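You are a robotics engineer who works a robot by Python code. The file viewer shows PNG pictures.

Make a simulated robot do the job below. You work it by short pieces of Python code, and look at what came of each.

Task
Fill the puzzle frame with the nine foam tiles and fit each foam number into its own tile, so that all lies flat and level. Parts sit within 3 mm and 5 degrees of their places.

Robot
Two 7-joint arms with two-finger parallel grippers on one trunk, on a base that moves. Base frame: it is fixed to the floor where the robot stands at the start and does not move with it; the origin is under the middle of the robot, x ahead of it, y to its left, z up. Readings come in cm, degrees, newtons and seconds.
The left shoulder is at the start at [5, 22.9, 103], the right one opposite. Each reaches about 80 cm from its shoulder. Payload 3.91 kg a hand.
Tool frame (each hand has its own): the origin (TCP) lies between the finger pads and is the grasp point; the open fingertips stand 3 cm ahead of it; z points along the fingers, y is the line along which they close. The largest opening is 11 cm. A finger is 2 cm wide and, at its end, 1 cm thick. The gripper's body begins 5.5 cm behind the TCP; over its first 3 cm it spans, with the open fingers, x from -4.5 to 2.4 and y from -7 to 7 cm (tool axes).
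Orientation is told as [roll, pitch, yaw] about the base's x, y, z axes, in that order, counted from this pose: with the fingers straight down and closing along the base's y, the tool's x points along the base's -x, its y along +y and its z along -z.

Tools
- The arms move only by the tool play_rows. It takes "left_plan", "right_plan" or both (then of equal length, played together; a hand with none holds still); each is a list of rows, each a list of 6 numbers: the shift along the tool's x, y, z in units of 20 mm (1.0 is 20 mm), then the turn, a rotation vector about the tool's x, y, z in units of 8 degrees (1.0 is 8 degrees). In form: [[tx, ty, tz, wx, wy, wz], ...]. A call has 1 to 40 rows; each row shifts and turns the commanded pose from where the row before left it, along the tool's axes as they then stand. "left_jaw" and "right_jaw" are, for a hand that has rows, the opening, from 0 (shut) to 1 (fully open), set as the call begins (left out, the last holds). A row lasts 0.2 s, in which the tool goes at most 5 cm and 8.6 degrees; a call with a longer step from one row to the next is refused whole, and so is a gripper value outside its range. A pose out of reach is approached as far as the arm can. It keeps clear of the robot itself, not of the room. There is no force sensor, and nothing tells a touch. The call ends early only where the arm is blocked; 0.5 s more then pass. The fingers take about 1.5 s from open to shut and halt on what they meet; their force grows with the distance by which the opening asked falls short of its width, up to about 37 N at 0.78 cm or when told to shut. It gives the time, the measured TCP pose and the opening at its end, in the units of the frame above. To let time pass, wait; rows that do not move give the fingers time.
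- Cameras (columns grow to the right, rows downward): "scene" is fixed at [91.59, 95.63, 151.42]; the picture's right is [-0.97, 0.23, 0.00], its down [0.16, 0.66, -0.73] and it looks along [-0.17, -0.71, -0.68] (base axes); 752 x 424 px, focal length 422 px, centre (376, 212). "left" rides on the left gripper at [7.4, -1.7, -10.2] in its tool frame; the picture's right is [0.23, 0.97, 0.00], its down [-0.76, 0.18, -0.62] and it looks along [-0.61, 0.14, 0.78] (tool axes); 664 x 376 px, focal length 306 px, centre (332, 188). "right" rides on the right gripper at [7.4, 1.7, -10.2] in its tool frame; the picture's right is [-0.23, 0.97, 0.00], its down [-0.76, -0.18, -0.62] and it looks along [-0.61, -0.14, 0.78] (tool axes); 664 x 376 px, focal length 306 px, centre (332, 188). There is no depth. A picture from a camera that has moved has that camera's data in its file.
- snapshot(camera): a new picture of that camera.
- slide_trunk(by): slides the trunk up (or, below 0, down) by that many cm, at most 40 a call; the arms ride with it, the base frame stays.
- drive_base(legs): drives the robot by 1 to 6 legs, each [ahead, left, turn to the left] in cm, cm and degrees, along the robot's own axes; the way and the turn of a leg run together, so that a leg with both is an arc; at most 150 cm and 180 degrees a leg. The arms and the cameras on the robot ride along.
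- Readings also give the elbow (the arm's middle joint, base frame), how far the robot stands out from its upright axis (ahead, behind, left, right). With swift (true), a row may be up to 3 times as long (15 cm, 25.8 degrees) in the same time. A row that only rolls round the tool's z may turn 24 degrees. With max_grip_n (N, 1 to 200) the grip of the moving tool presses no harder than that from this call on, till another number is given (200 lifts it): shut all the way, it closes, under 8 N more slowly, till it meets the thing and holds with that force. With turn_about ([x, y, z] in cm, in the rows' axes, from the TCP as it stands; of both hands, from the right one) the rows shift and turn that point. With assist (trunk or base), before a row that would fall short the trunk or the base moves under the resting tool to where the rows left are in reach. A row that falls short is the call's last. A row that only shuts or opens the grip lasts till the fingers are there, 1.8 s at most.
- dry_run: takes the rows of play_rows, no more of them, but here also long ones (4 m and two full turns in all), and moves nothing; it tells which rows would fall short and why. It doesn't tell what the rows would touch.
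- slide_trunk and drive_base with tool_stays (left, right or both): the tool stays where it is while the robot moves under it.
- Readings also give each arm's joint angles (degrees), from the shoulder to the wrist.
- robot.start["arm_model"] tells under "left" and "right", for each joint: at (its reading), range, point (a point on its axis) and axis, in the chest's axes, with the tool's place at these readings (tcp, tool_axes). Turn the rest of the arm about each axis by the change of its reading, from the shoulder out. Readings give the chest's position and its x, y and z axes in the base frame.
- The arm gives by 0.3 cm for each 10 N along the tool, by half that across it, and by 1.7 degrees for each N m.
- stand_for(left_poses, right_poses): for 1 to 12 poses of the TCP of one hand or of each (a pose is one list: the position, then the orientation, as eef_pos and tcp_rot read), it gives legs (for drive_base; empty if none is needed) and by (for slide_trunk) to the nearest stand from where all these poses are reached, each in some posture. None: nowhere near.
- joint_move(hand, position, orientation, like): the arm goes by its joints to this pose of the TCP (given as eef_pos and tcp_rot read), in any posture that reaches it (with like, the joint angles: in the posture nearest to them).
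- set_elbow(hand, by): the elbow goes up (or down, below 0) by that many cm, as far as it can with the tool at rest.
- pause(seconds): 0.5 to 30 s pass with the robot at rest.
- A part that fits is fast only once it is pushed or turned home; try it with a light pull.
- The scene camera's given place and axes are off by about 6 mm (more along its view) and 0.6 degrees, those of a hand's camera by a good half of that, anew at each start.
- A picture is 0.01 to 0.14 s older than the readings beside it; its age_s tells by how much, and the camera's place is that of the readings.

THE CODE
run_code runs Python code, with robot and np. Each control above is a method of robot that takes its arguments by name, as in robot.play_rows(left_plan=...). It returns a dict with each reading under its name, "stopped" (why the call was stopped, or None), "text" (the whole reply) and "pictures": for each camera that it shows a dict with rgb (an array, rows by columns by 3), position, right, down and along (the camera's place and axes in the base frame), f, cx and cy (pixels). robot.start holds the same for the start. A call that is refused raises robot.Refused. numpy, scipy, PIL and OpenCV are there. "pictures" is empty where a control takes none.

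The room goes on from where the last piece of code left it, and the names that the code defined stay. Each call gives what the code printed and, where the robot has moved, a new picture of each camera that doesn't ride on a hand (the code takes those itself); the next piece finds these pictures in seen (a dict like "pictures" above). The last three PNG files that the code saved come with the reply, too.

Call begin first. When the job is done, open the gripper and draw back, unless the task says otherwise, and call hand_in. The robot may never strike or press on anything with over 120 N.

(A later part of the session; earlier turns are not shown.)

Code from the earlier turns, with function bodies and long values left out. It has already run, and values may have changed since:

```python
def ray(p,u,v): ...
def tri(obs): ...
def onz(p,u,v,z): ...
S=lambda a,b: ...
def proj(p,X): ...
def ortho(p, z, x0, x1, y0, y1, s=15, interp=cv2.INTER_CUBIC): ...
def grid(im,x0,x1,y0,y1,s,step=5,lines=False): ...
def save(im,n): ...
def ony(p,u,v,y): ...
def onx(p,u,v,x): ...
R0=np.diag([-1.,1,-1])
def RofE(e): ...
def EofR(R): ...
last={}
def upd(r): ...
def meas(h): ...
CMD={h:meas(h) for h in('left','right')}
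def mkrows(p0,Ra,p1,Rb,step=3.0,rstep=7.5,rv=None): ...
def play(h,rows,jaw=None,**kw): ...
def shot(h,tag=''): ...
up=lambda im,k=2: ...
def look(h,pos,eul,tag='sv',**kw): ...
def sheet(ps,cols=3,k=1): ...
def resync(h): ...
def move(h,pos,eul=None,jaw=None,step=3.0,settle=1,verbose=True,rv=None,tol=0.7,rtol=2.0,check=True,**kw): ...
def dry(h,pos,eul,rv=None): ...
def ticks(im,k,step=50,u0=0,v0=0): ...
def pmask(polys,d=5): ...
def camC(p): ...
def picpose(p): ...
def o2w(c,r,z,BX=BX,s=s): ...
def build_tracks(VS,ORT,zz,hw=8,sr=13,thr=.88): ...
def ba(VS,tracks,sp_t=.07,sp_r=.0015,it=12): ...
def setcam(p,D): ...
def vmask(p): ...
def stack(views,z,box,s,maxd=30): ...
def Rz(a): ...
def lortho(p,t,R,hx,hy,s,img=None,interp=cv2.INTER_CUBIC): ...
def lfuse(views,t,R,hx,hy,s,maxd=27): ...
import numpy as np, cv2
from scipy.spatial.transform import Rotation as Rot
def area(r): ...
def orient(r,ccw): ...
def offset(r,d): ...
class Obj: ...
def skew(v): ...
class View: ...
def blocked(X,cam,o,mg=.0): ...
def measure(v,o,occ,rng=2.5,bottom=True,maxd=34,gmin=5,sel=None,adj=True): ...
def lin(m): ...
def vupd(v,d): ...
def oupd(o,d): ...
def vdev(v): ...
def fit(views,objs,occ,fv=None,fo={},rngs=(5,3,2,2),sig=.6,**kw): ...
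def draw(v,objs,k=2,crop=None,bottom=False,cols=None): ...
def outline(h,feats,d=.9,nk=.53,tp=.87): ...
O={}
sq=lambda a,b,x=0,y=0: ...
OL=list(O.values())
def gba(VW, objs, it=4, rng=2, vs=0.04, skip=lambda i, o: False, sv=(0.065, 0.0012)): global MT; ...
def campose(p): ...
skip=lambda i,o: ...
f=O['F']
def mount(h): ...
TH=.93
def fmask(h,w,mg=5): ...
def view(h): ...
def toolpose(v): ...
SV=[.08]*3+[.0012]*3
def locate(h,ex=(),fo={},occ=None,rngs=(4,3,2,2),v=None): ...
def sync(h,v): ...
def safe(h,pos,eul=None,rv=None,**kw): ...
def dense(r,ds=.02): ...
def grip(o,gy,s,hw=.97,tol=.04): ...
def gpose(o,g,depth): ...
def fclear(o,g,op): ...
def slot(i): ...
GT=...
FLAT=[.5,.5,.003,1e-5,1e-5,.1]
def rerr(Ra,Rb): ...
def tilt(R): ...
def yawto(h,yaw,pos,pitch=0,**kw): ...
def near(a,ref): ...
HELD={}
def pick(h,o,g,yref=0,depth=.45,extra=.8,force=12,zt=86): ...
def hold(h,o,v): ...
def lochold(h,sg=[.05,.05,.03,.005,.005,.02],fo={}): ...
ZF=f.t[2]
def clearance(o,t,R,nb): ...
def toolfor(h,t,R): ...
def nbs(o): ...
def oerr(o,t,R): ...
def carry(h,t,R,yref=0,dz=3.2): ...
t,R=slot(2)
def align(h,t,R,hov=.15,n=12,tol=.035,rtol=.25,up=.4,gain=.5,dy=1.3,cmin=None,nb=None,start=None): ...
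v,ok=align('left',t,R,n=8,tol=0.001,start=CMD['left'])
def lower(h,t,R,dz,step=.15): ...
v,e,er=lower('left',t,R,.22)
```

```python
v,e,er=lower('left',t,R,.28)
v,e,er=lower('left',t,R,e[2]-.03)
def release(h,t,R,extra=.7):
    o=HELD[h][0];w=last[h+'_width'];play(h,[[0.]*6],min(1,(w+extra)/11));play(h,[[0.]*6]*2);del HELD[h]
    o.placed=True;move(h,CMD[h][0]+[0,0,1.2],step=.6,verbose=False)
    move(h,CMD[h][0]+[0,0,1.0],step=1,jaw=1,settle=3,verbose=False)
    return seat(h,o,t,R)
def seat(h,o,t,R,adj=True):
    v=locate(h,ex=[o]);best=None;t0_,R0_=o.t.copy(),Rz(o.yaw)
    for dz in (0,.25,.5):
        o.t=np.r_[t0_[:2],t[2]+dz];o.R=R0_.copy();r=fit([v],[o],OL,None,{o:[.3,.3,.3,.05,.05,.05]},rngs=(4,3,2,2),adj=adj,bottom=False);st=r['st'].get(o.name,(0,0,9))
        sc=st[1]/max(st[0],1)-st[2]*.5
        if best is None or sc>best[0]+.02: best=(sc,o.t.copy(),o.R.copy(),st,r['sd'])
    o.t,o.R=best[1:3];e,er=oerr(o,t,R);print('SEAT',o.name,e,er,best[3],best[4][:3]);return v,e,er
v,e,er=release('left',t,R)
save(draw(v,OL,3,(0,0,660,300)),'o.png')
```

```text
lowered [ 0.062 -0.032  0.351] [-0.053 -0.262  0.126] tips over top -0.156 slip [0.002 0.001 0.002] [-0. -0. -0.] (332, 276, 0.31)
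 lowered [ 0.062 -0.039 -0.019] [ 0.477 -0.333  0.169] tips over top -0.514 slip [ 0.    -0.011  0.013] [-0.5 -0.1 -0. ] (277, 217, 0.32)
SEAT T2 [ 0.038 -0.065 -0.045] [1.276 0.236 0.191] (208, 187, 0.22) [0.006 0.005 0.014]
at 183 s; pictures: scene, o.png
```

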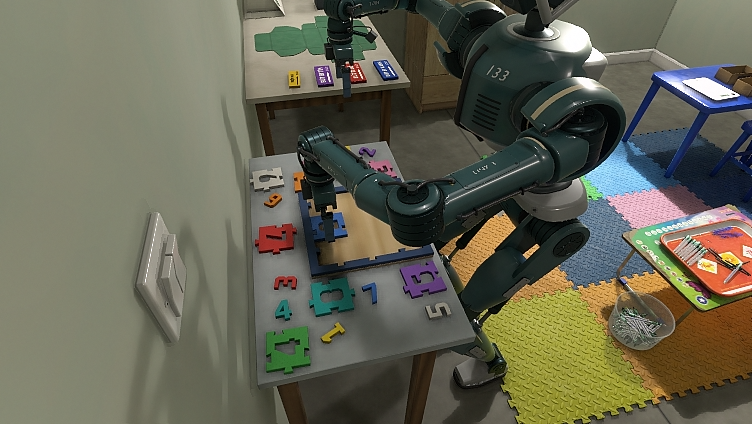

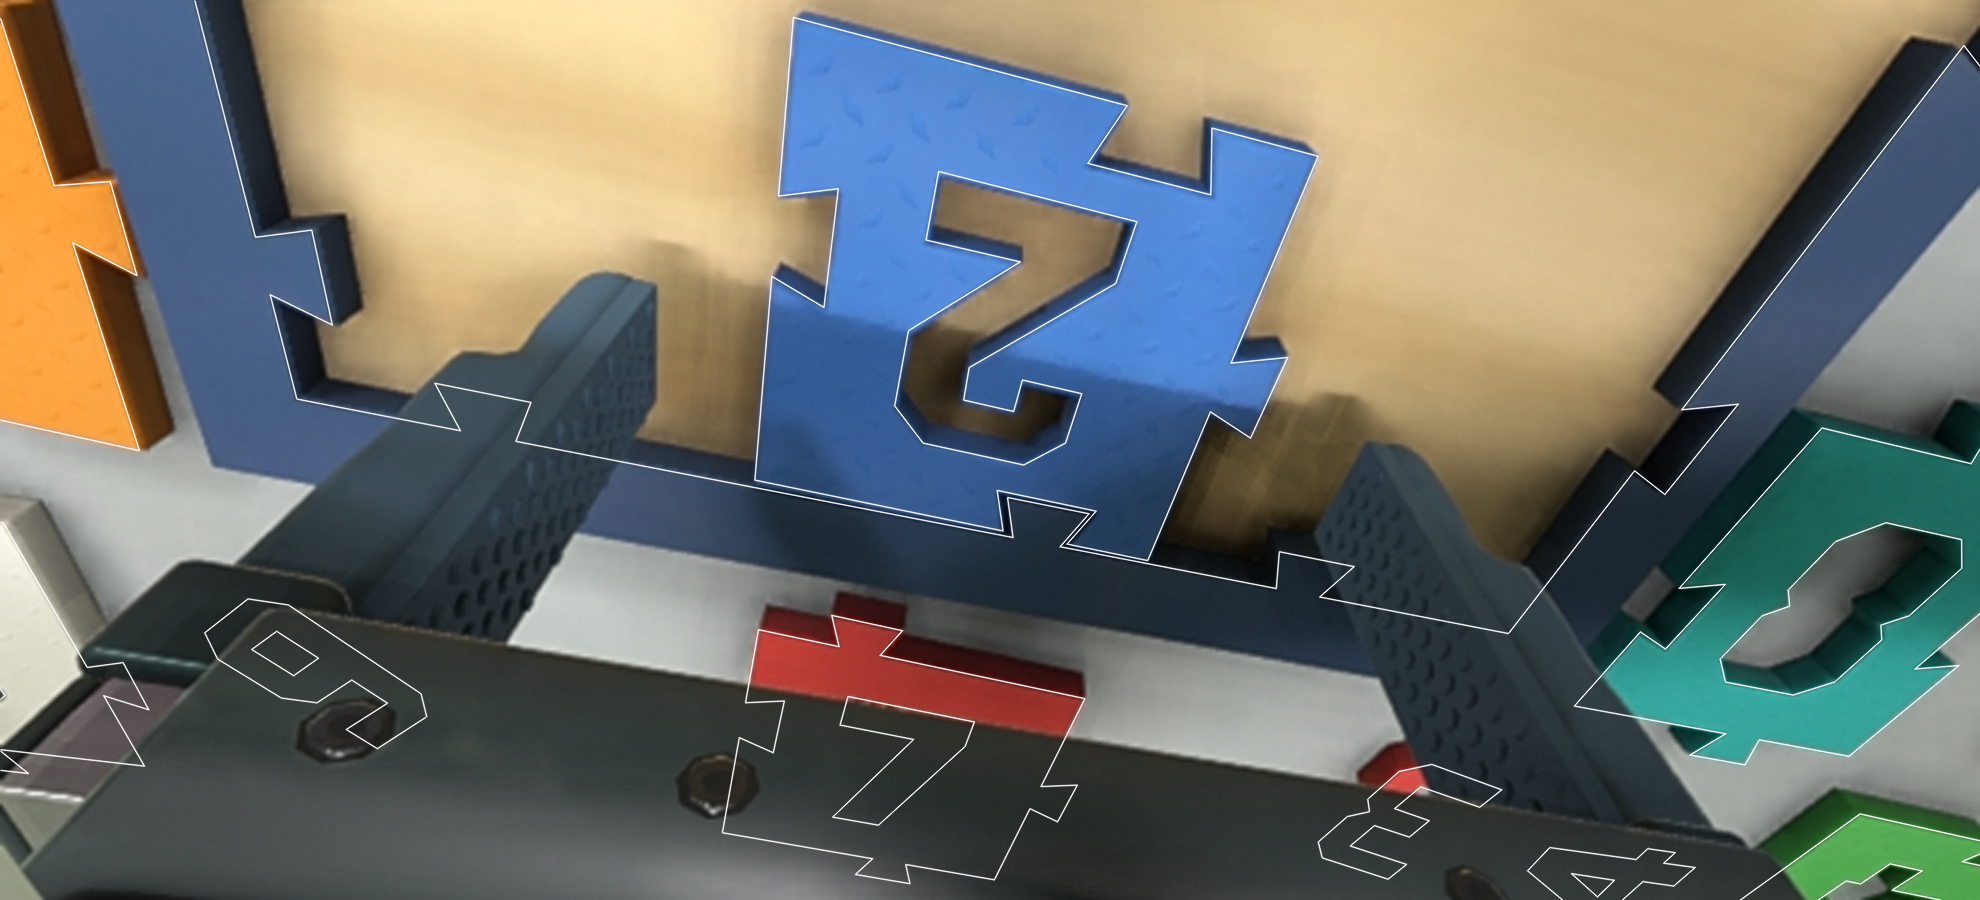

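```python
from scipy.optimize import minimize
def flatfit(vs,o,z,adj=True):
    o.t[2]=z;o.R=Rz(o.yaw);r=fit(vs,[o],OL,None,{o:FLAT},rngs=(3,2,2),adj=adj,bottom=False);return r['st'].get(o.name)
print(flatfit([v],O['T2'],ZF),oerr(O['T2'],t,R))
def target(i):
    o=O['T%d'%i];t,R=slot(i);nb=nbs(o)
    def cost(x):
        c=clearance(o,t+[x[0],x[1],0],Rz(x[2]*5)@R,nb);return -min(c.values())+1.5*(x**2).sum()
    r=minimize(cost,[0,0,0],method='Nelder-Mead',options=dict(initial_simplex=np.vstack([[0,0,0],np.eye(3)*.03]),maxfev=80));x=r.x
    tt,RR=t+[x[0],x[1],0],Rz(x[2]*5)@R;print('target offset',x*[1,1,5],clearance(o,tt,RR,nb));return tt,RR
def insert(h,t,R,tries=4,nb=None,tol=.035,rtol=.25):
    o=HELD[h][0];start=None
    for k in range(tries):
        v,ok=align(h,t,R,n=14,start=start,nb=nb,tol=tol,rtol=rtol);start=CMD[h]
        if not ok: continue
        a=HELD[h];gap=o.t[2]-t[2]-TH
        v,e,er=lower(h,t,R,gap+.2)
        sl=np.abs(rerr(HELD[h][2],a[2])).max()
        if e[2]<TH-.09 and sl<1 and np.abs(er[:2]).max()<1.2:
            tip=v.tool[0][2]-3-t[2]
            if tip>.13: v,e,er=lower(h,t,R,max(.12,tip-.05))
            if e[2]<TH-.22 and np.abs(er[:2]).max()<1.5: return v,True
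        print(' not engaged, retry')
    return v,False
def do_tile(i,yref=0,yplace=0):
    o=O['T%d'%i];h,gy,s_=GT[i];v=pick(h,o,grip(o,gy,s_),yref=yref,depth=.42)
    assert abs(last[h+'_width']-grip(o,gy,s_)['w'])<.3 and v.res['st'][o.name][1]>.6*v.res['st'][o.name][0]
    return put_tile(i,yplace)
def put_tile(i,yplace=0):
    o=O['T%d'%i];h=GT[i][0];t,R=target(i);carry(h,t,R,yplace);v,ok=insert(h,t,R)
    if ok:
        v,e,er=release(h,*slot(i))
        if abs(e[2])<.12 and np.abs(er[:2]).max()<2: print('flat',flatfit([v],o,ZF),oerr(o,*slot(i)))
        else: ok=False
    save(draw(v,OL,3,(0,0,660,300)),'o.png');print('OK' if ok else 'NOT OK');return v,ok
v,ok=do_tile(4)
```

```text
(225, 192, 0.24) (array([ 0.031, -0.049, -0.   ]), array([-0.   ,  0.   ,  0.056]))
seen [98.012 52.012 76.975] -2.67 (302, 262, 0.26) w 9.52
finger room {'T4': 0.4, 'N4': 0.94}
 above [-0.036  0.02   0.971] [ 0.032 -0.237  0.326]
 down [-0.019  0.069 -0.097] [ 0.013 -0.208 -0.177]
 down [-0.011 -0.085 -0.007] [ 0.228  0.269 -0.184]
 shut w 8.82 of 8.78 moved [-0.003  0.013  0.027] -2.7 [-0.056 -0.244] (286, 237, 0.27)
 in hand [-0.151 -0.45   2.578] slip [-0.041  0.     0.015] [ 0.032  0.562 -0.021] (285, 255, 0.22) w 8.82
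target offset [0. 0. 0.] {'T2': 0.227, 'F': 0.12}
 hover [ 0.001  0.039 -0.041] [-0.014 -0.335 -0.065] {'T2': 0.256, 'F': 0.077} (284, 236, 0.24)
 hover [0.037 0.001 0.024] [ 0.03  -0.401 -0.02 ] {'T2': 0.204, 'F': 0.084} (286, 238, 0.25)
 hover [0.002 0.005 0.02 ] [ 0.056 -0.211 -0.077] {'T2': 0.229, 'F': 0.111} (286, 238, 0.25)
 lowered [-0.091  0.016  0.823] [ 0.11  -0.204 -0.054] tips over top 0.399 slip [ 0.005 -0.002 -0.004] [-0.  -0.1  0. ] (284, 229, 0.24)
 lowered [-0.024  0.016  0.431] [ 0.179 -0.279 -0.061] tips over top 0.016 slip [-0.003  0.     0.008] [-0.1 -0.1 -0. ] (284, 238, 0.26)
SEAT T4 [-0.021  0.013 -0.011] [ 0.385 -0.584  0.04 ] (183, 164, 0.14) [0.012 0.006 0.031]
flat (191, 164, 0.24) (array([-0.028,  0.016,  0.001]), array([-0.   ,  0.   , -0.034]))
OK
at 205 s; pictures: scene, o.png
```

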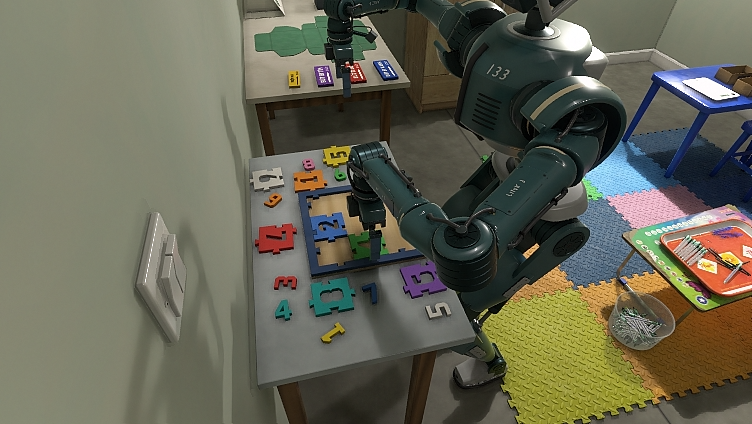

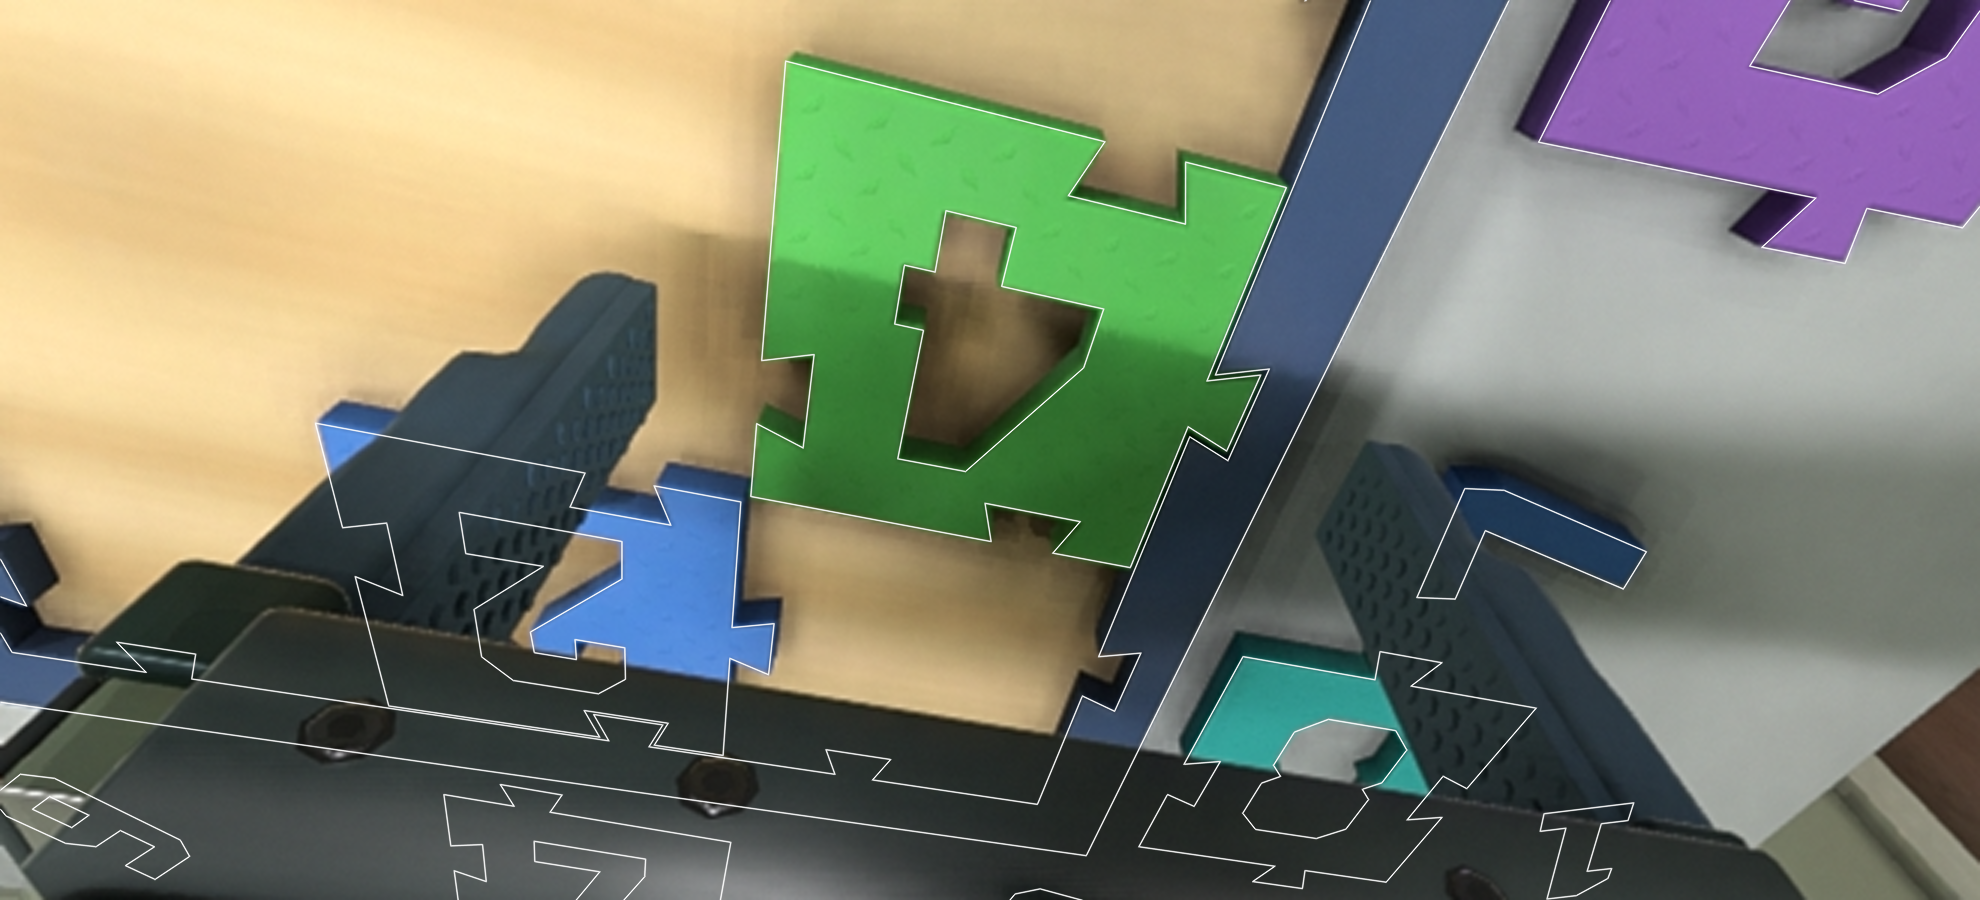

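```python
v,ok=do_tile(8);save(draw(v,OL,2,(0,0,660,300)),'a.png')
if ok:
    v,ok=do_tile(6)
```

```text
seen [88.04  42.19  76.975] 0.38 (291, 251, 0.25) w 8.64
finger room {'T8': 0.4, 'F': 0.33}
 above [-0.08  -0.051  0.901] [ 0.386 -0.031 -0.028]
 down [-0.026  0.078 -0.024] [-0.12   0.029 -0.021]
 shut w 7.9 of 7.88 moved [ 0.046  0.097 -0.004] -0.11 [-0.13  -0.337] (281, 214, 0.3)
 in hand [-1.37   0.006  2.547] slip [-0.012 -0.013 -0.015] [-0.099  0.473 -0.289] (281, 239, 0.29) w 7.9
target offset [ 0.    -0.     0.001] {'T4': 0.165, 'F': 0.12}
 hover [-0.082 -0.099  0.006] [-0.17  -0.367  0.202] {'T4': 0.29, 'F': 0.024} (245, 198, 0.25)
 hover [ 0.03   0.038 -0.079] [ 0.522 -0.041 -0.064] {'T4': 0.119, 'F': 0.069} (244, 193, 0.24)
 hover [-0.002  0.023  0.009] [ 0.117  0.084 -0.022] {'T4': 0.148, 'F': 0.097} (281, 228, 0.29)
 lowered [0.081 0.017 0.812] [ 0.062  0.084 -0.082] tips over top 0.372 slip [ 0.009 -0.001 -0.01 ] [ 0. -0.  0.] (244, 193, 0.24)
 lowered [0.05  0.03  0.432] [-0.105  0.999 -0.032] tips over top 0.007 slip [0.002 0.004 0.015] [0.2 0.9 0. ] (242, 182, 0.28)
SEAT T8 [ 0.043  0.002 -0.041] [ 0.38  -0.066  0.659] (181, 157, 0.17) [0.011 0.005 0.017]
flat (181, 159, 0.23) (array([ 0.019,  0.001, -0.001]), array([-0.   ,  0.   ,  0.598]))
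OK
seen [68.075 42.073 76.975] 3.33 (319, 263, 0.34) w 8.67
finger room {'T6': 0.4, 'F': 0.3}
 above [-0.099 -0.146  0.925] [ 0.014 -0.171  0.249]
 above [-0.009  0.032  1.227] [ 0.107  0.185 -0.32 ]
 down [ 0.017 -0.047  0.067] [ 0.005 -0.125  0.243]
 shut w 7.91 of 7.88 moved [0.01  0.016 0.008] 3.39 [-0.019  0.285] (316, 242, 0.32)
 in hand [-0.271  0.015  2.643] slip [-0.001  0.007  0.006] [0.193 0.118 0.098] (316, 240, 0.35) w 7.91
target offset [ 0. -0.  0.] {'T2': 0.168, 'T8': 0.173, 'F': 0.12}
 hover [ 0.018  0.062 -0.022] [ 0.093 -0.329  0.342] {'T2': 0.159, 'T8': 0.136, 'F': 0.063} (311, 241, 0.38)
 hover [ 0.021  0.05  -0.018] [ 0.155 -0.391  0.191] {'T2': 0.146, 'T8': 0.143, 'F': 0.073} (311, 246, 0.37)
 hover [-0.068  0.021 -0.109] [ 0.286  0.029 -0.075] {'T2': 0.223, 'T8': 0.136, 'F': 0.043} (311, 252, 0.33)
 hover [-0.05   0.062  0.011] [-0.207  0.069 -0.04 ] {'T2': 0.201, 'T8': 0.098, 'F': 0.049} (315, 254, 0.33)
 hover [-0.006 -0.016  0.047] [ 0.041  0.009 -0.033] {'T2': 0.18, 'T8': 0.185, 'F': 0.103} (315, 253, 0.36)
 lowered [ 0.018 -0.013  0.758] [ 0.006  0.007 -0.089] tips over top 0.402 slip [ 0.002  0.001 -0.005] [0. 0. 0.] (311, 247, 0.35)
 lowered [-0.017  0.052  0.386] [ 0.014  0.148 -0.021] tips over top 0.016 slip [ 0.007 -0.002 -0.014] [ 0.   0.1 -0. ] (310, 244, 0.34)
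SEAT T6 [-0.038  0.042  0.013] [-0.105 -0.18  -0.037] (202, 176, 0.21) [0.012 0.009 0.034]
flat (201, 176, 0.28) (array([-0.036,  0.044,  0.001]), array([-0.   ,  0.   , -0.013]))
OK
at 250 s; pictures: scene, a.png, o.png
```

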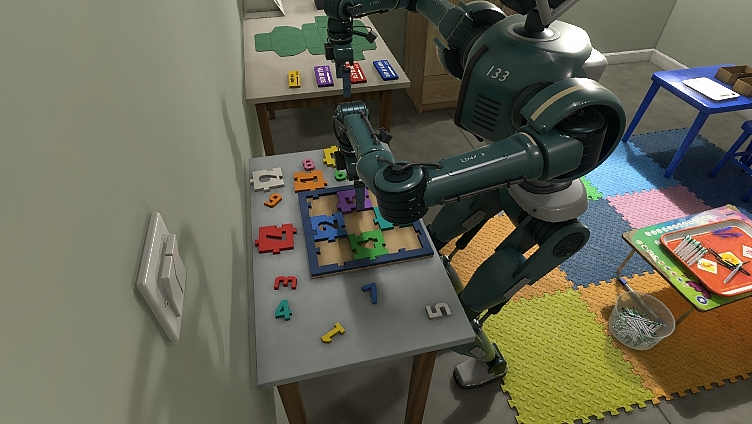

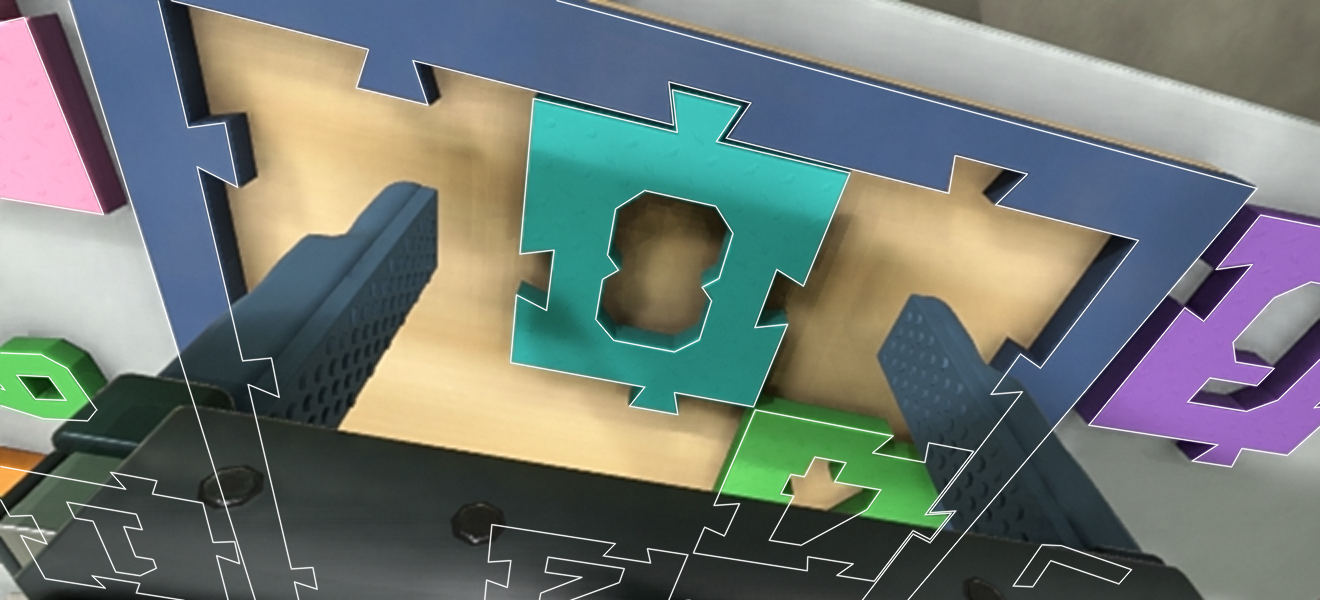

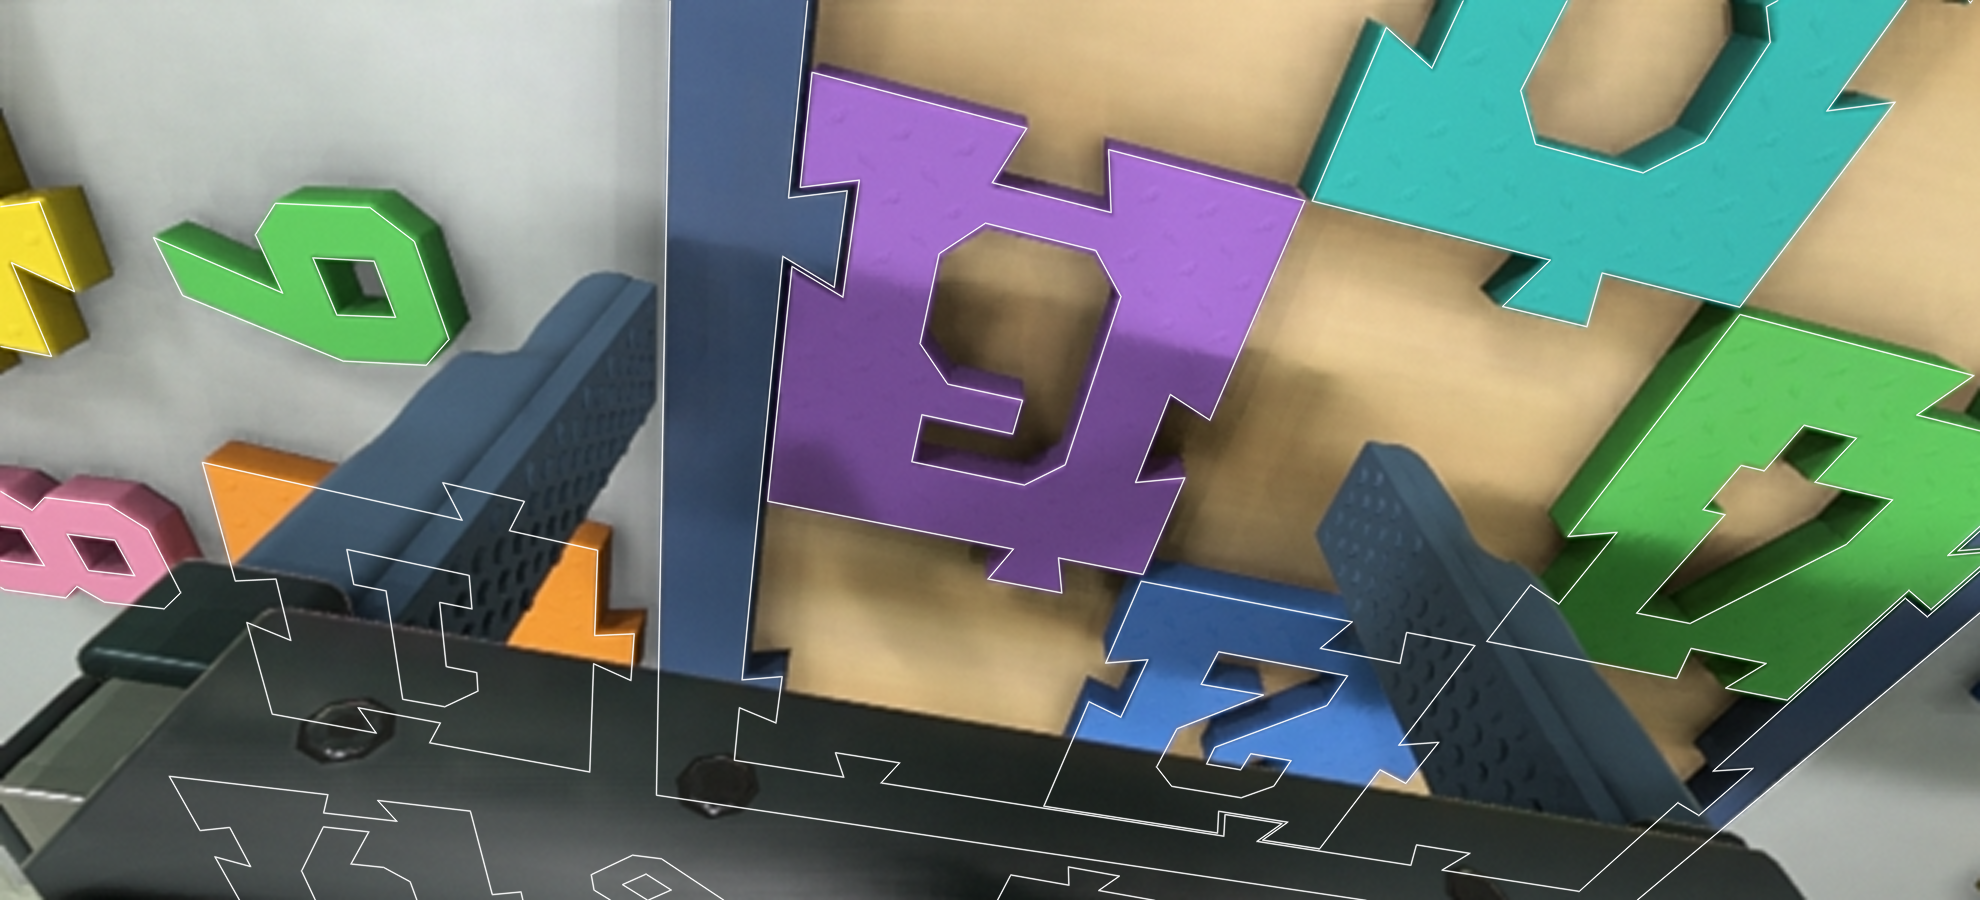

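```python
def survey(h,poses,free,sg=FLAT,adj=True,bottom=True,extra=[]):
    vs=list(extra)
    for p,e in poses:
        yawto(h,e[2],p,pitch=e[1],jaw=1,settle=2,verbose=False);v=view(h);fit([v],OL,OL,SV,{},rngs=(4,3));vs.append(v)
    r=fit(vs,OL,OL,SV,{o:sg for o in free},rngs=(2.5,2,2),adj=adj,bottom=bottom)
    for o in free:
        e,er=oerr(o,*slot(int(o.name[1]))) if o.placed else (o.t,o.yaw);print(o.name,e,er,r['st'].get(o.name))
    return vs
PL=[o for o in OL if o.placed]
vs=survey('left',[([77,22,86],[0,15,0]),([85,22,86],[0,15,0]),([76,30,86],[0,15,0]),([71,23,87],[0,20,0]),([77,22,86],[0,12,-90]),([77,15,86],[0,12,-90])],PL)
for i in (1,3,5,7,9): print(i,end=' ');target(i)
```

```text
T2 [ 0.047 -0.045  0.001] [-0.     0.     0.085] (795, 701, 0.28)
T4 [0.024 0.007 0.001] [-0.     0.     0.046] (700, 652, 0.25)
T6 [0.012 0.045 0.001] [-0.     0.     0.103] (745, 699, 0.24)
T8 [ 0.037  0.005 -0.001] [-0.     0.     0.517] (511, 500, 0.19)
1 target offset [ 0.023 -0.006  0.043] {'T2': 0.094, 'T4': 0.102, 'F': 0.094}
3 target offset [-0.006 -0.002  0.015] {'T2': 0.073, 'T6': 0.073, 'F': 0.116}
5 target offset [ 0.035  0.004 -0.037] {'T2': 0.07, 'T4': 0.107, 'T6': 0.07, 'T8': 0.075}
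7 target offset [0.007 0.017 0.034] {'T4': 0.1, 'T8': 0.1, 'F': 0.101}
9 target offset [ 0.035  0.    -0.044] {'T6': 0.087, 'T8': 0.087, 'F': 0.089}
at 260 s; pictures: scene
```

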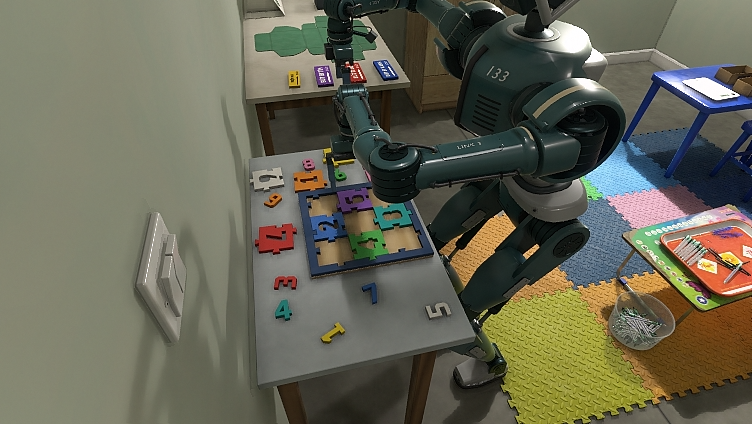

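```python
def align(h,t,R,hov=.13,n=14,tol=.04,rtol=.25,up=.4,dy=1.3,nb=None,start=None,nmin=4):
    o=HELD[h][0];tt=t+[0,0,TH+hov];p,Rt=start or toolfor(h,tt,R);k0=2 if start else 0;log=[]
    for k in range(n):
        move(h,p+[0,0,up+(.25 if k==0 and not start else 0)],Rz(dy)@Rt,step=1,settle=0 if k else 1,verbose=False)
        if k==0 and not start:
            v=lochold(h);dz=o.t[2]-tt[2]-up-.25;p=p-[0,0,dz]
        move(h,p,Rt,step=1,settle=2,verbose=False)
        v=lochold(h);hold(h,o,v);e,er=oerr(o,tt,R);log.append(np.r_[e,er[2]].round(2).tolist())
        if k+k0>=nmin-1 and np.abs(e[:2]).max()<tol and abs(er[2])<rtol and np.abs(er[:2]).max()<.6 and abs(e[2])<.1:
            print(' hover',log,er,clearance(o,np.r_[o.t[:2],t[2]],Rz(o.yaw),nb or nbs(o)),v.res['st'].get(o.name));return v,True
        g_=max(.25,1/(k+k0+1)) if k+k0!=1 else .6
        dR=Rot.from_rotvec(np.radians(-er*max(g_,.5))).as_matrix();p=p-g_*e+(dR-np.eye(3))@(v.tool[0]-o.t);Rt=dR@Rt
    print(' hover failed',log,er);return v,False
def insert(h,t,R,tries=5,nb=None,tol=.04,rtol=.25):
    o=HELD[h][0];start=None
    for k in range(tries):
        v,ok=align(h,t,R,start=start,nb=nb,tol=tol,rtol=rtol);start=CMD[h]
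        if not ok: continue
        a=HELD[h];gap=o.t[2]-t[2]-TH
        v,e,er=lower(h,t,R,gap+.22,step=1)
        sl=np.abs(rerr(HELD[h][2],a[2])).max()
        if e[2]<TH-.1 and sl<1.2 and np.abs(er[:2]).max()<1.3:
            tip=v.tool[0][2]-3-t[2]
            if tip>.13: v,e,er=lower(h,t,R,max(.12,tip-.06),step=1)
            if e[2]<TH-.22 and np.abs(er[:2]).max()<1.5: return v,True
        print(' not engaged, retry')
        if sl>.5 or abs(HELD[h][1][2]-a[1][2])>.04: start=None
        if HELD[h][1][2]<2.25 or np.abs(rerr(HELD[h][2],R0)[:2]).max()>5 and False: break
    return v,False
yawto('left',0,[85,24,88],verbose=False)
v,ok=do_tile(7,yplace=-180)
```

```text
seen [98.381 22.533 76.975] 177.37 (328, 311, 0.22) w 8.72
finger room {'T7': 0.29}
 above [-0.075  0.064  0.951] [ 0.192 -0.378  0.136]
 down [ 0.017  0.141 -0.089] [-0.082  0.457 -0.171]
 shut w 7.91 of 7.88 moved [ 0.049  0.096 -0.006] 177.41 [-0.231  0.097] (254, 219, 0.33)
 in hand [-2.133  0.02   2.457] slip [ 0.023 -0.001 -0.021] [ 0.376 -0.103 -0.007] (255, 230, 0.22) w 7.91
target offset [0.007 0.017 0.034] {'T4': 0.1, 'T8': 0.1, 'F': 0.101}
 hover [[0.02, 0.03, -0.05, 0.06], [0.04, 0.02, -0.01, 0.05], [0.03, 0.02, -0.02, 0.03], [-0.06, -0.06, 0.06, 0.06], [-0.05, -0.01, -0.04, 0.08], [-0.05, 0.0, -0.0, 0.08], [-0.14, 0.01, -0.04, -0.29], [-0.11, -0.01, -0.04, 0.23], [-0.0, -0.05, -0.13, 0.29], [0.06, -0.05, -0.04, -0.22], [0.05, -0.07, 0.06, -0.02], [0.03, 0.04, -0.0, -0.12]] [ 0.008  0.092 -0.117] {'T4': 0.088, 'T8': 0.075, 'F': 0.05} (214, 159, 0.27)
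 lowered [-0.101 -0.035  0.641] [ 0.1   -0.139 -0.09 ] tips over top 0.101 slip [0.001 0.003 0.005] [ 0.1  0.2 -0. ] (213, 184, 0.23)
SEAT T7 [-0.105 -0.015 -0.14 ] [ 0.514  0.933 -0.312] (74, 74, 0.13) [0.051 0.015 0.088]
NOT OK
at 296 s; pictures: scene, o.png
```

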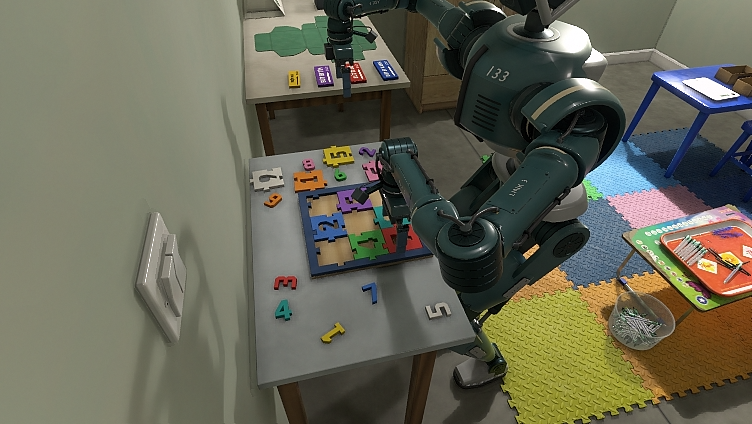

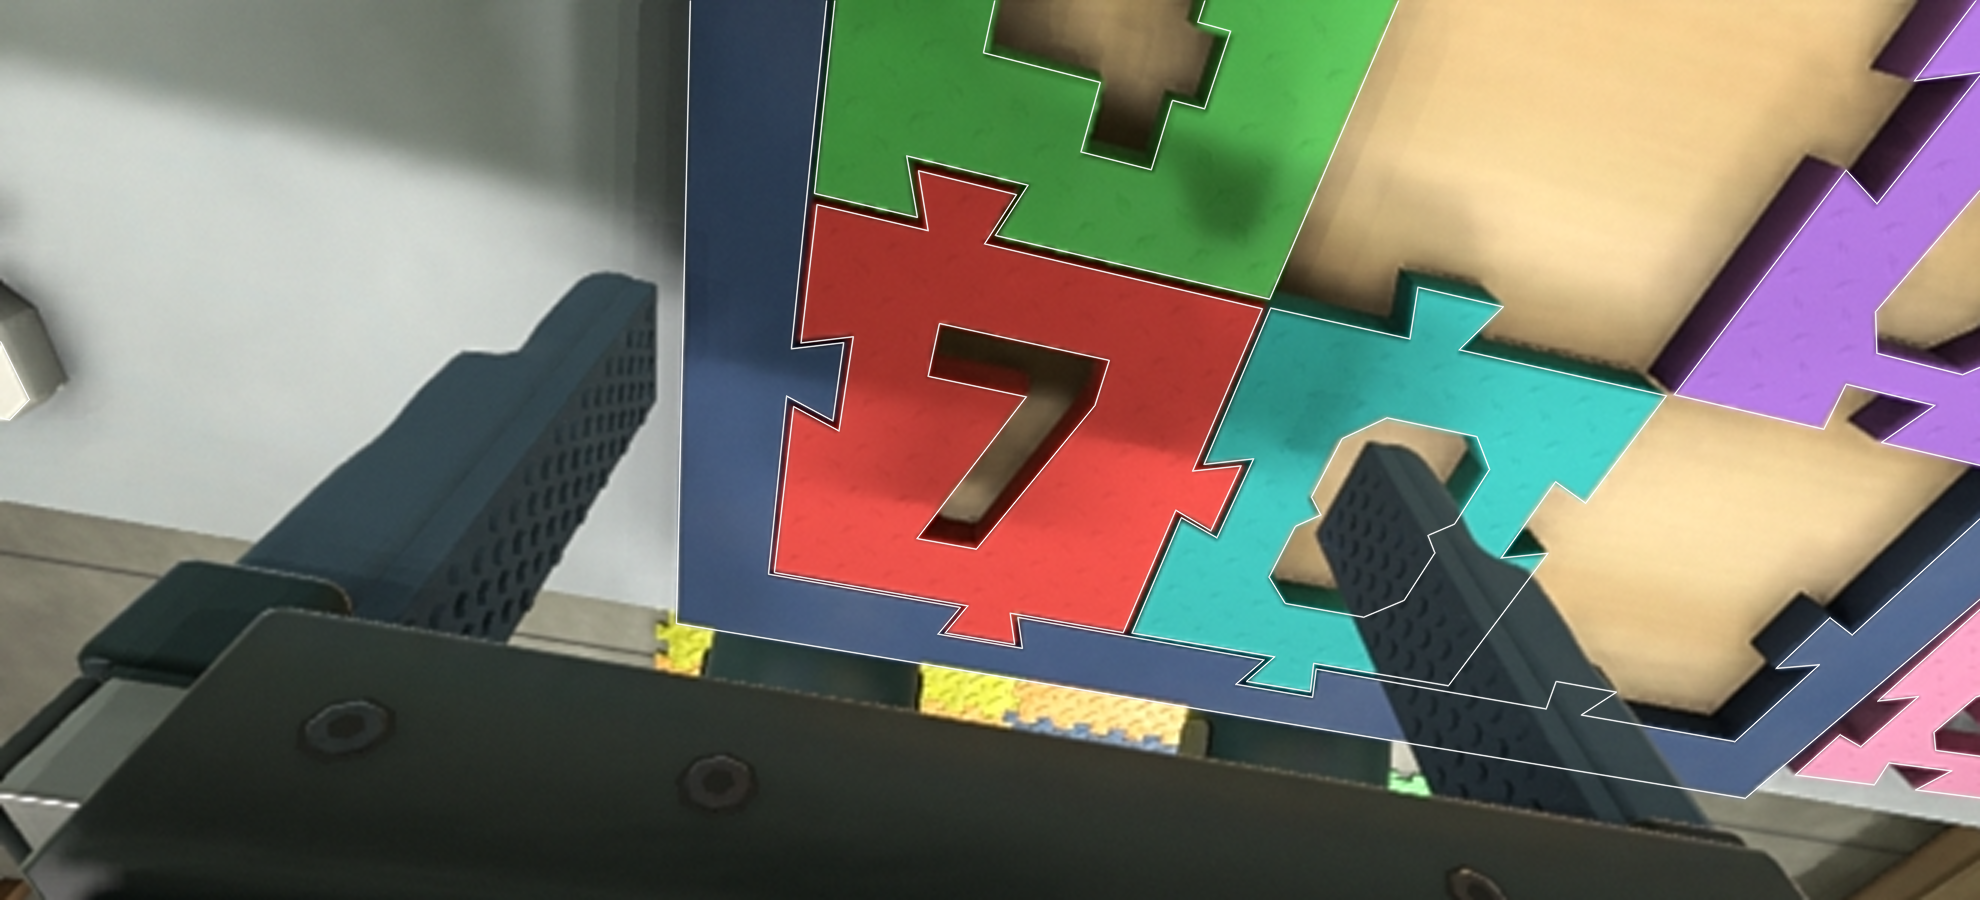

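```python
print(flatfit([v],O['T7'],ZF),oerr(O['T7'],*slot(7)))
def put_tile(i,yplace=0):
    o=O['T%d'%i];h=GT[i][0];t,R=target(i);carry(h,t,R,yplace);v,ok=insert(h,t,R)
    if ok:
        v,e,er=release(h,*slot(i))
        if e[2]<.15 and np.abs(er[:2]).max()<2.5: print('flat',flatfit([v],o,ZF),oerr(o,*slot(i)))
        else: ok=False
    save(draw(v,OL,3,(0,0,660,300)),'o.png');print('OK' if ok else 'NOT OK');return v,ok
move('left',CMD['left'][0]+[2,0,5],verbose=False)
PL=[o for o in OL if o.placed]
vs=survey('left',[([77,24,86],[0,10,-180]),([76,28,86],[0,12,-90]),([74,28,86],[0,15,0]),([80,22,86],[0,15,0])],PL)
yawto('left',0,[76,54,94])
# the nudged 2
yawto('right',0,[69,-7,86],pitch=15,jaw=1,settle=2)
v=locate('right',ex=[O['N2']]);o=O['N2']
def search(v,o,dxy=1.5,dyaw=40):
    best=[];t0_,y0=o.t.copy(),o.yaw
    for dx in np.arange(-dxy,dxy+.01,.5):
        for dy in np.arange(-dxy,dxy+.01,.5):
            for a in np.arange(-dyaw,dyaw+1,13):
                o.t=t0_+[dx,dy,0];o.R=Rz(y0+a)
                try: r=fit([v],[o],OL,None,{o:[1,1,.003,1e-5,1e-5,.3]},rngs=(5,3,2),bottom=False)
                except Exception as ex: continue
                st=r['st'].get(o.name,(0,0,9));best.append((st[1],st,o.t.copy(),o.yaw))
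    best.sort(key=lambda b:-b[0]);o.t=best[0][2];o.R=Rz(best[0][3]);print(best[0])
search(v,o,1.0,26)
save(draw(v,OL,3,(0,0,660,300)),'a.png')
```

```text
(74, 71, 0.11) (array([-0.025,  0.012, -0.   ]), array([-0.   ,  0.   ,  0.106]))
T2 [ 0.031 -0.043  0.002] [-0.     0.     0.025] (552, 498, 0.31)
T4 [0.018 0.005 0.002] [-0.     0.     0.253] (518, 482, 0.25)
T6 [0.013 0.047 0.001] [-0.     0.    -0.021] (333, 305, 0.2)
T7 [-0.016  0.014 -0.   ] [-0.     0.     0.199] (216, 200, 0.2)
T8 [ 0.005  0.023 -0.001] [-0.    0.    0.56] (355, 345, 0.19)
left at [76.09 54.27 93.76] [-0.1, -0.1, 0.1] err [ 0.09  0.27 -0.24] [-0.1 -0.1  0.1] w 10.97 t 308.3
right at [68.94 -6.96 85.74] [-0.1, 15.1, 0.0] err [-0.06  0.04 -0.26] [-0.1  0.1  0. ] w 11.0 t 310.2
(52, (60, 52, 0.23), array([69.673, -7.352, 76.975]), -31.25360450357127)
at 310 s; pictures: scene, a.png
```

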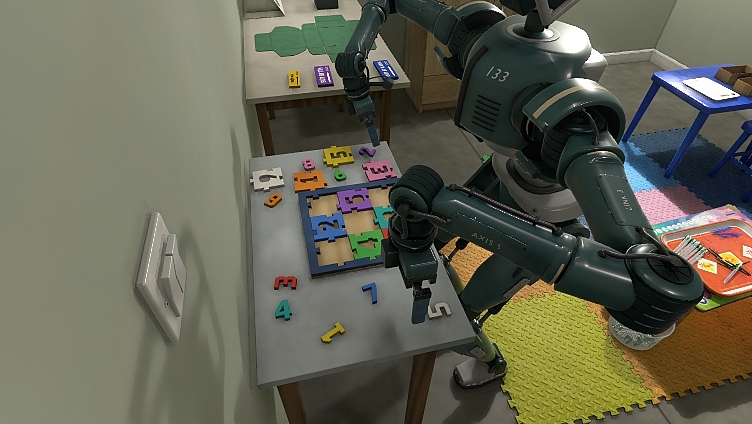

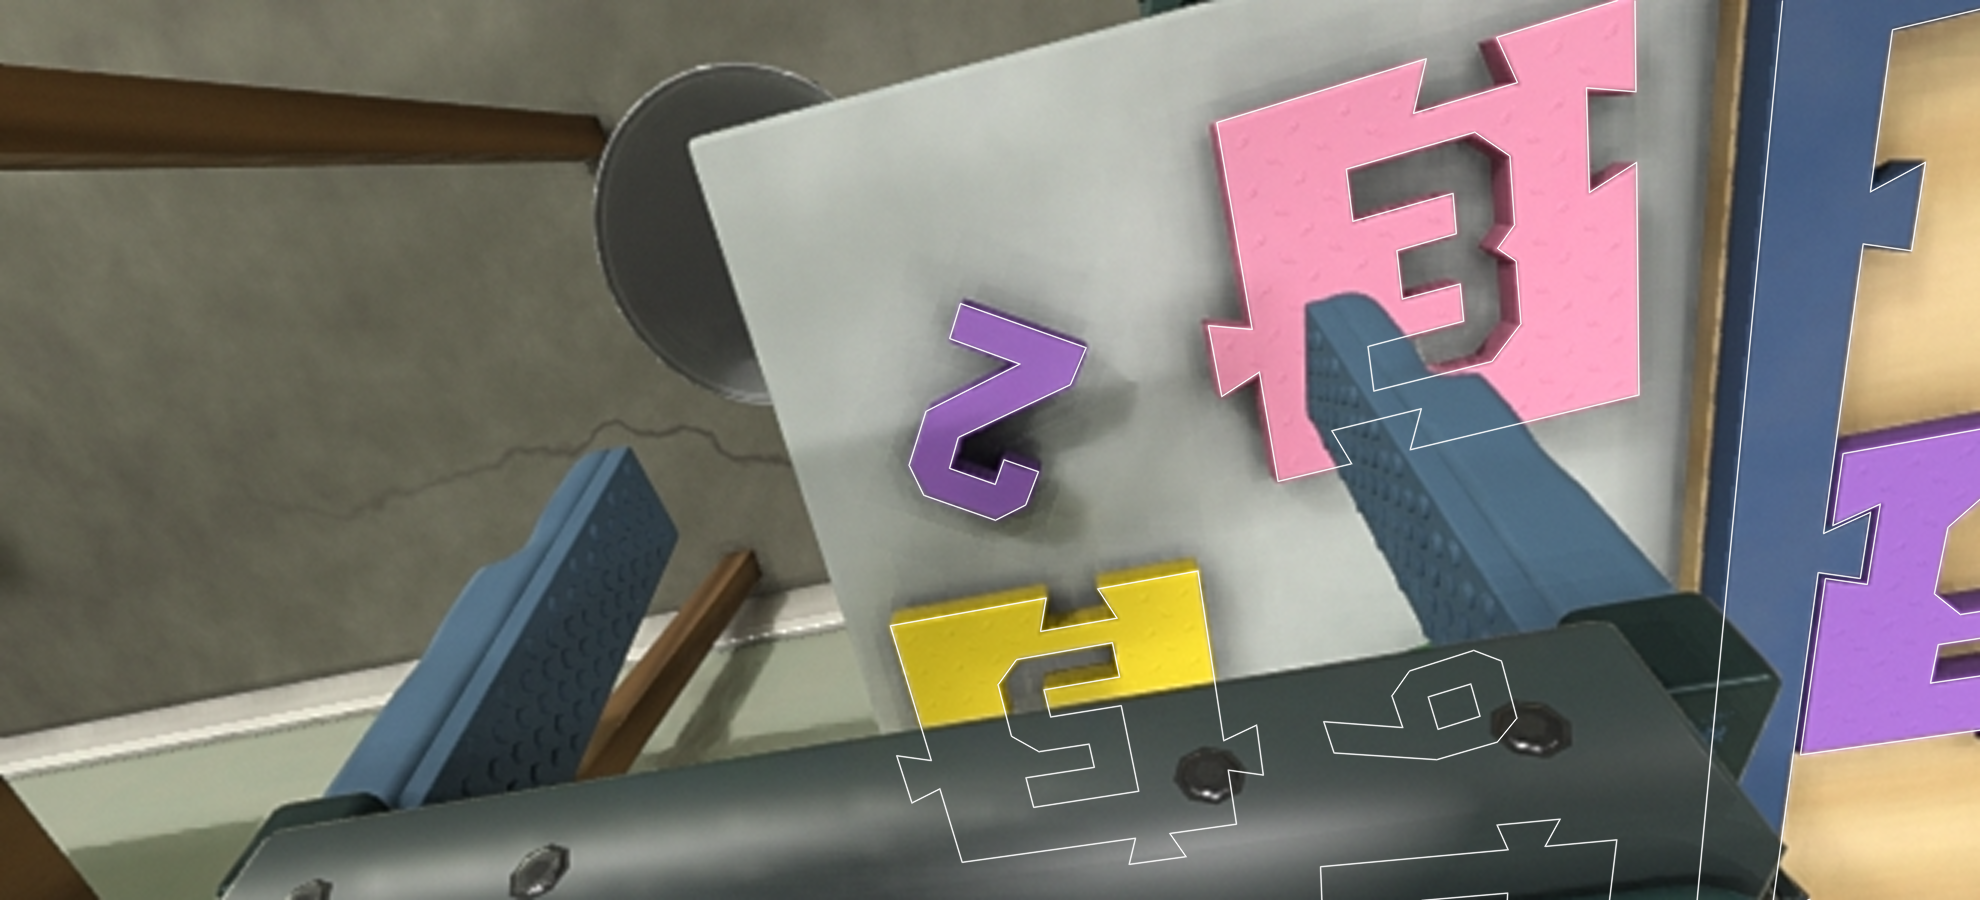

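```python
v,ok=do_tile(5)
```

```text
seen [78.34  -7.07  76.975] 0.3 (292, 252, 0.23) w 10.46
finger room {'T5': 0.4, 'N9': 0.25}
 above [ 0.075 -0.147  0.882] [ 0.102 -0.029  0.142]
 above [0.04  0.041 1.311] [-0.44  -0.018  0.041]
 down [ 0.075  0.118 -0.125] [ 0.116 -0.012  0.085]
 down [ 0.02  -0.079 -0.016] [ 0.145 -0.05   0.127]
 shut w 9.7 of 9.68 moved [-0.025 -0.049 -0.013] 0.06 [ 0.023 -0.261] (338, 290, 0.33)
 in hand [1.234 0.001 2.587] slip [-0.003  0.01  -0.003] [-0.082  0.108 -0.05 ] (338, 299, 0.28) w 9.7
target offset [ 0.007  0.016 -0.185] {'T2': 0.071, 'T4': 0.08, 'T6': 0.077, 'T7': 0.186, 'T8': 0.071}
 hover [[-0.02, -0.07, 0.05, -0.03], [-0.02, 0.0, 0.14, 0.45], [0.01, -0.03, -0.0, -0.05], [-0.09, 0.07, -0.04, -0.0], [0.0, 0.06, -0.02, 0.01], [-0.02, 0.07, -0.04, 0.03], [0.02, 0.06, -0.05, 0.06], [0.03, 0.05, 0.03, -0.01], [0.03, 0.04, -0.01, -0.02]] [-0.069 -0.115 -0.015] {'T2': 0.047, 'T4': 0.041, 'T6': 0.108, 'T7': 0.195, 'T8': 0.096} (294, 244, 0.26)
 lowered [0.016 0.051 0.692] [-0.047 -0.209 -0.011] tips over top 0.257 slip [-0.005 -0.001  0.007] [-0.  -0.1 -0. ] (294, 246, 0.23)
 lowered [0.016 0.057 0.467] [ 0.013 -0.338  0.017] tips over top 0.045 slip [-0.003 -0.002  0.013] [-0.  -0.1 -0. ] (294, 246, 0.22)
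SEAT T5 [ 0.059  0.009 -0.195] [ 0.846 -0.744 -0.076] (93, 89, 0.18) [0.023 0.01  0.062]
flat (93, 85, 0.31) (array([-0.008,  0.027, -0.   ]), array([-0.   ,  0.   , -0.479]))
OK
at 340 s; pictures: scene, o.png
```

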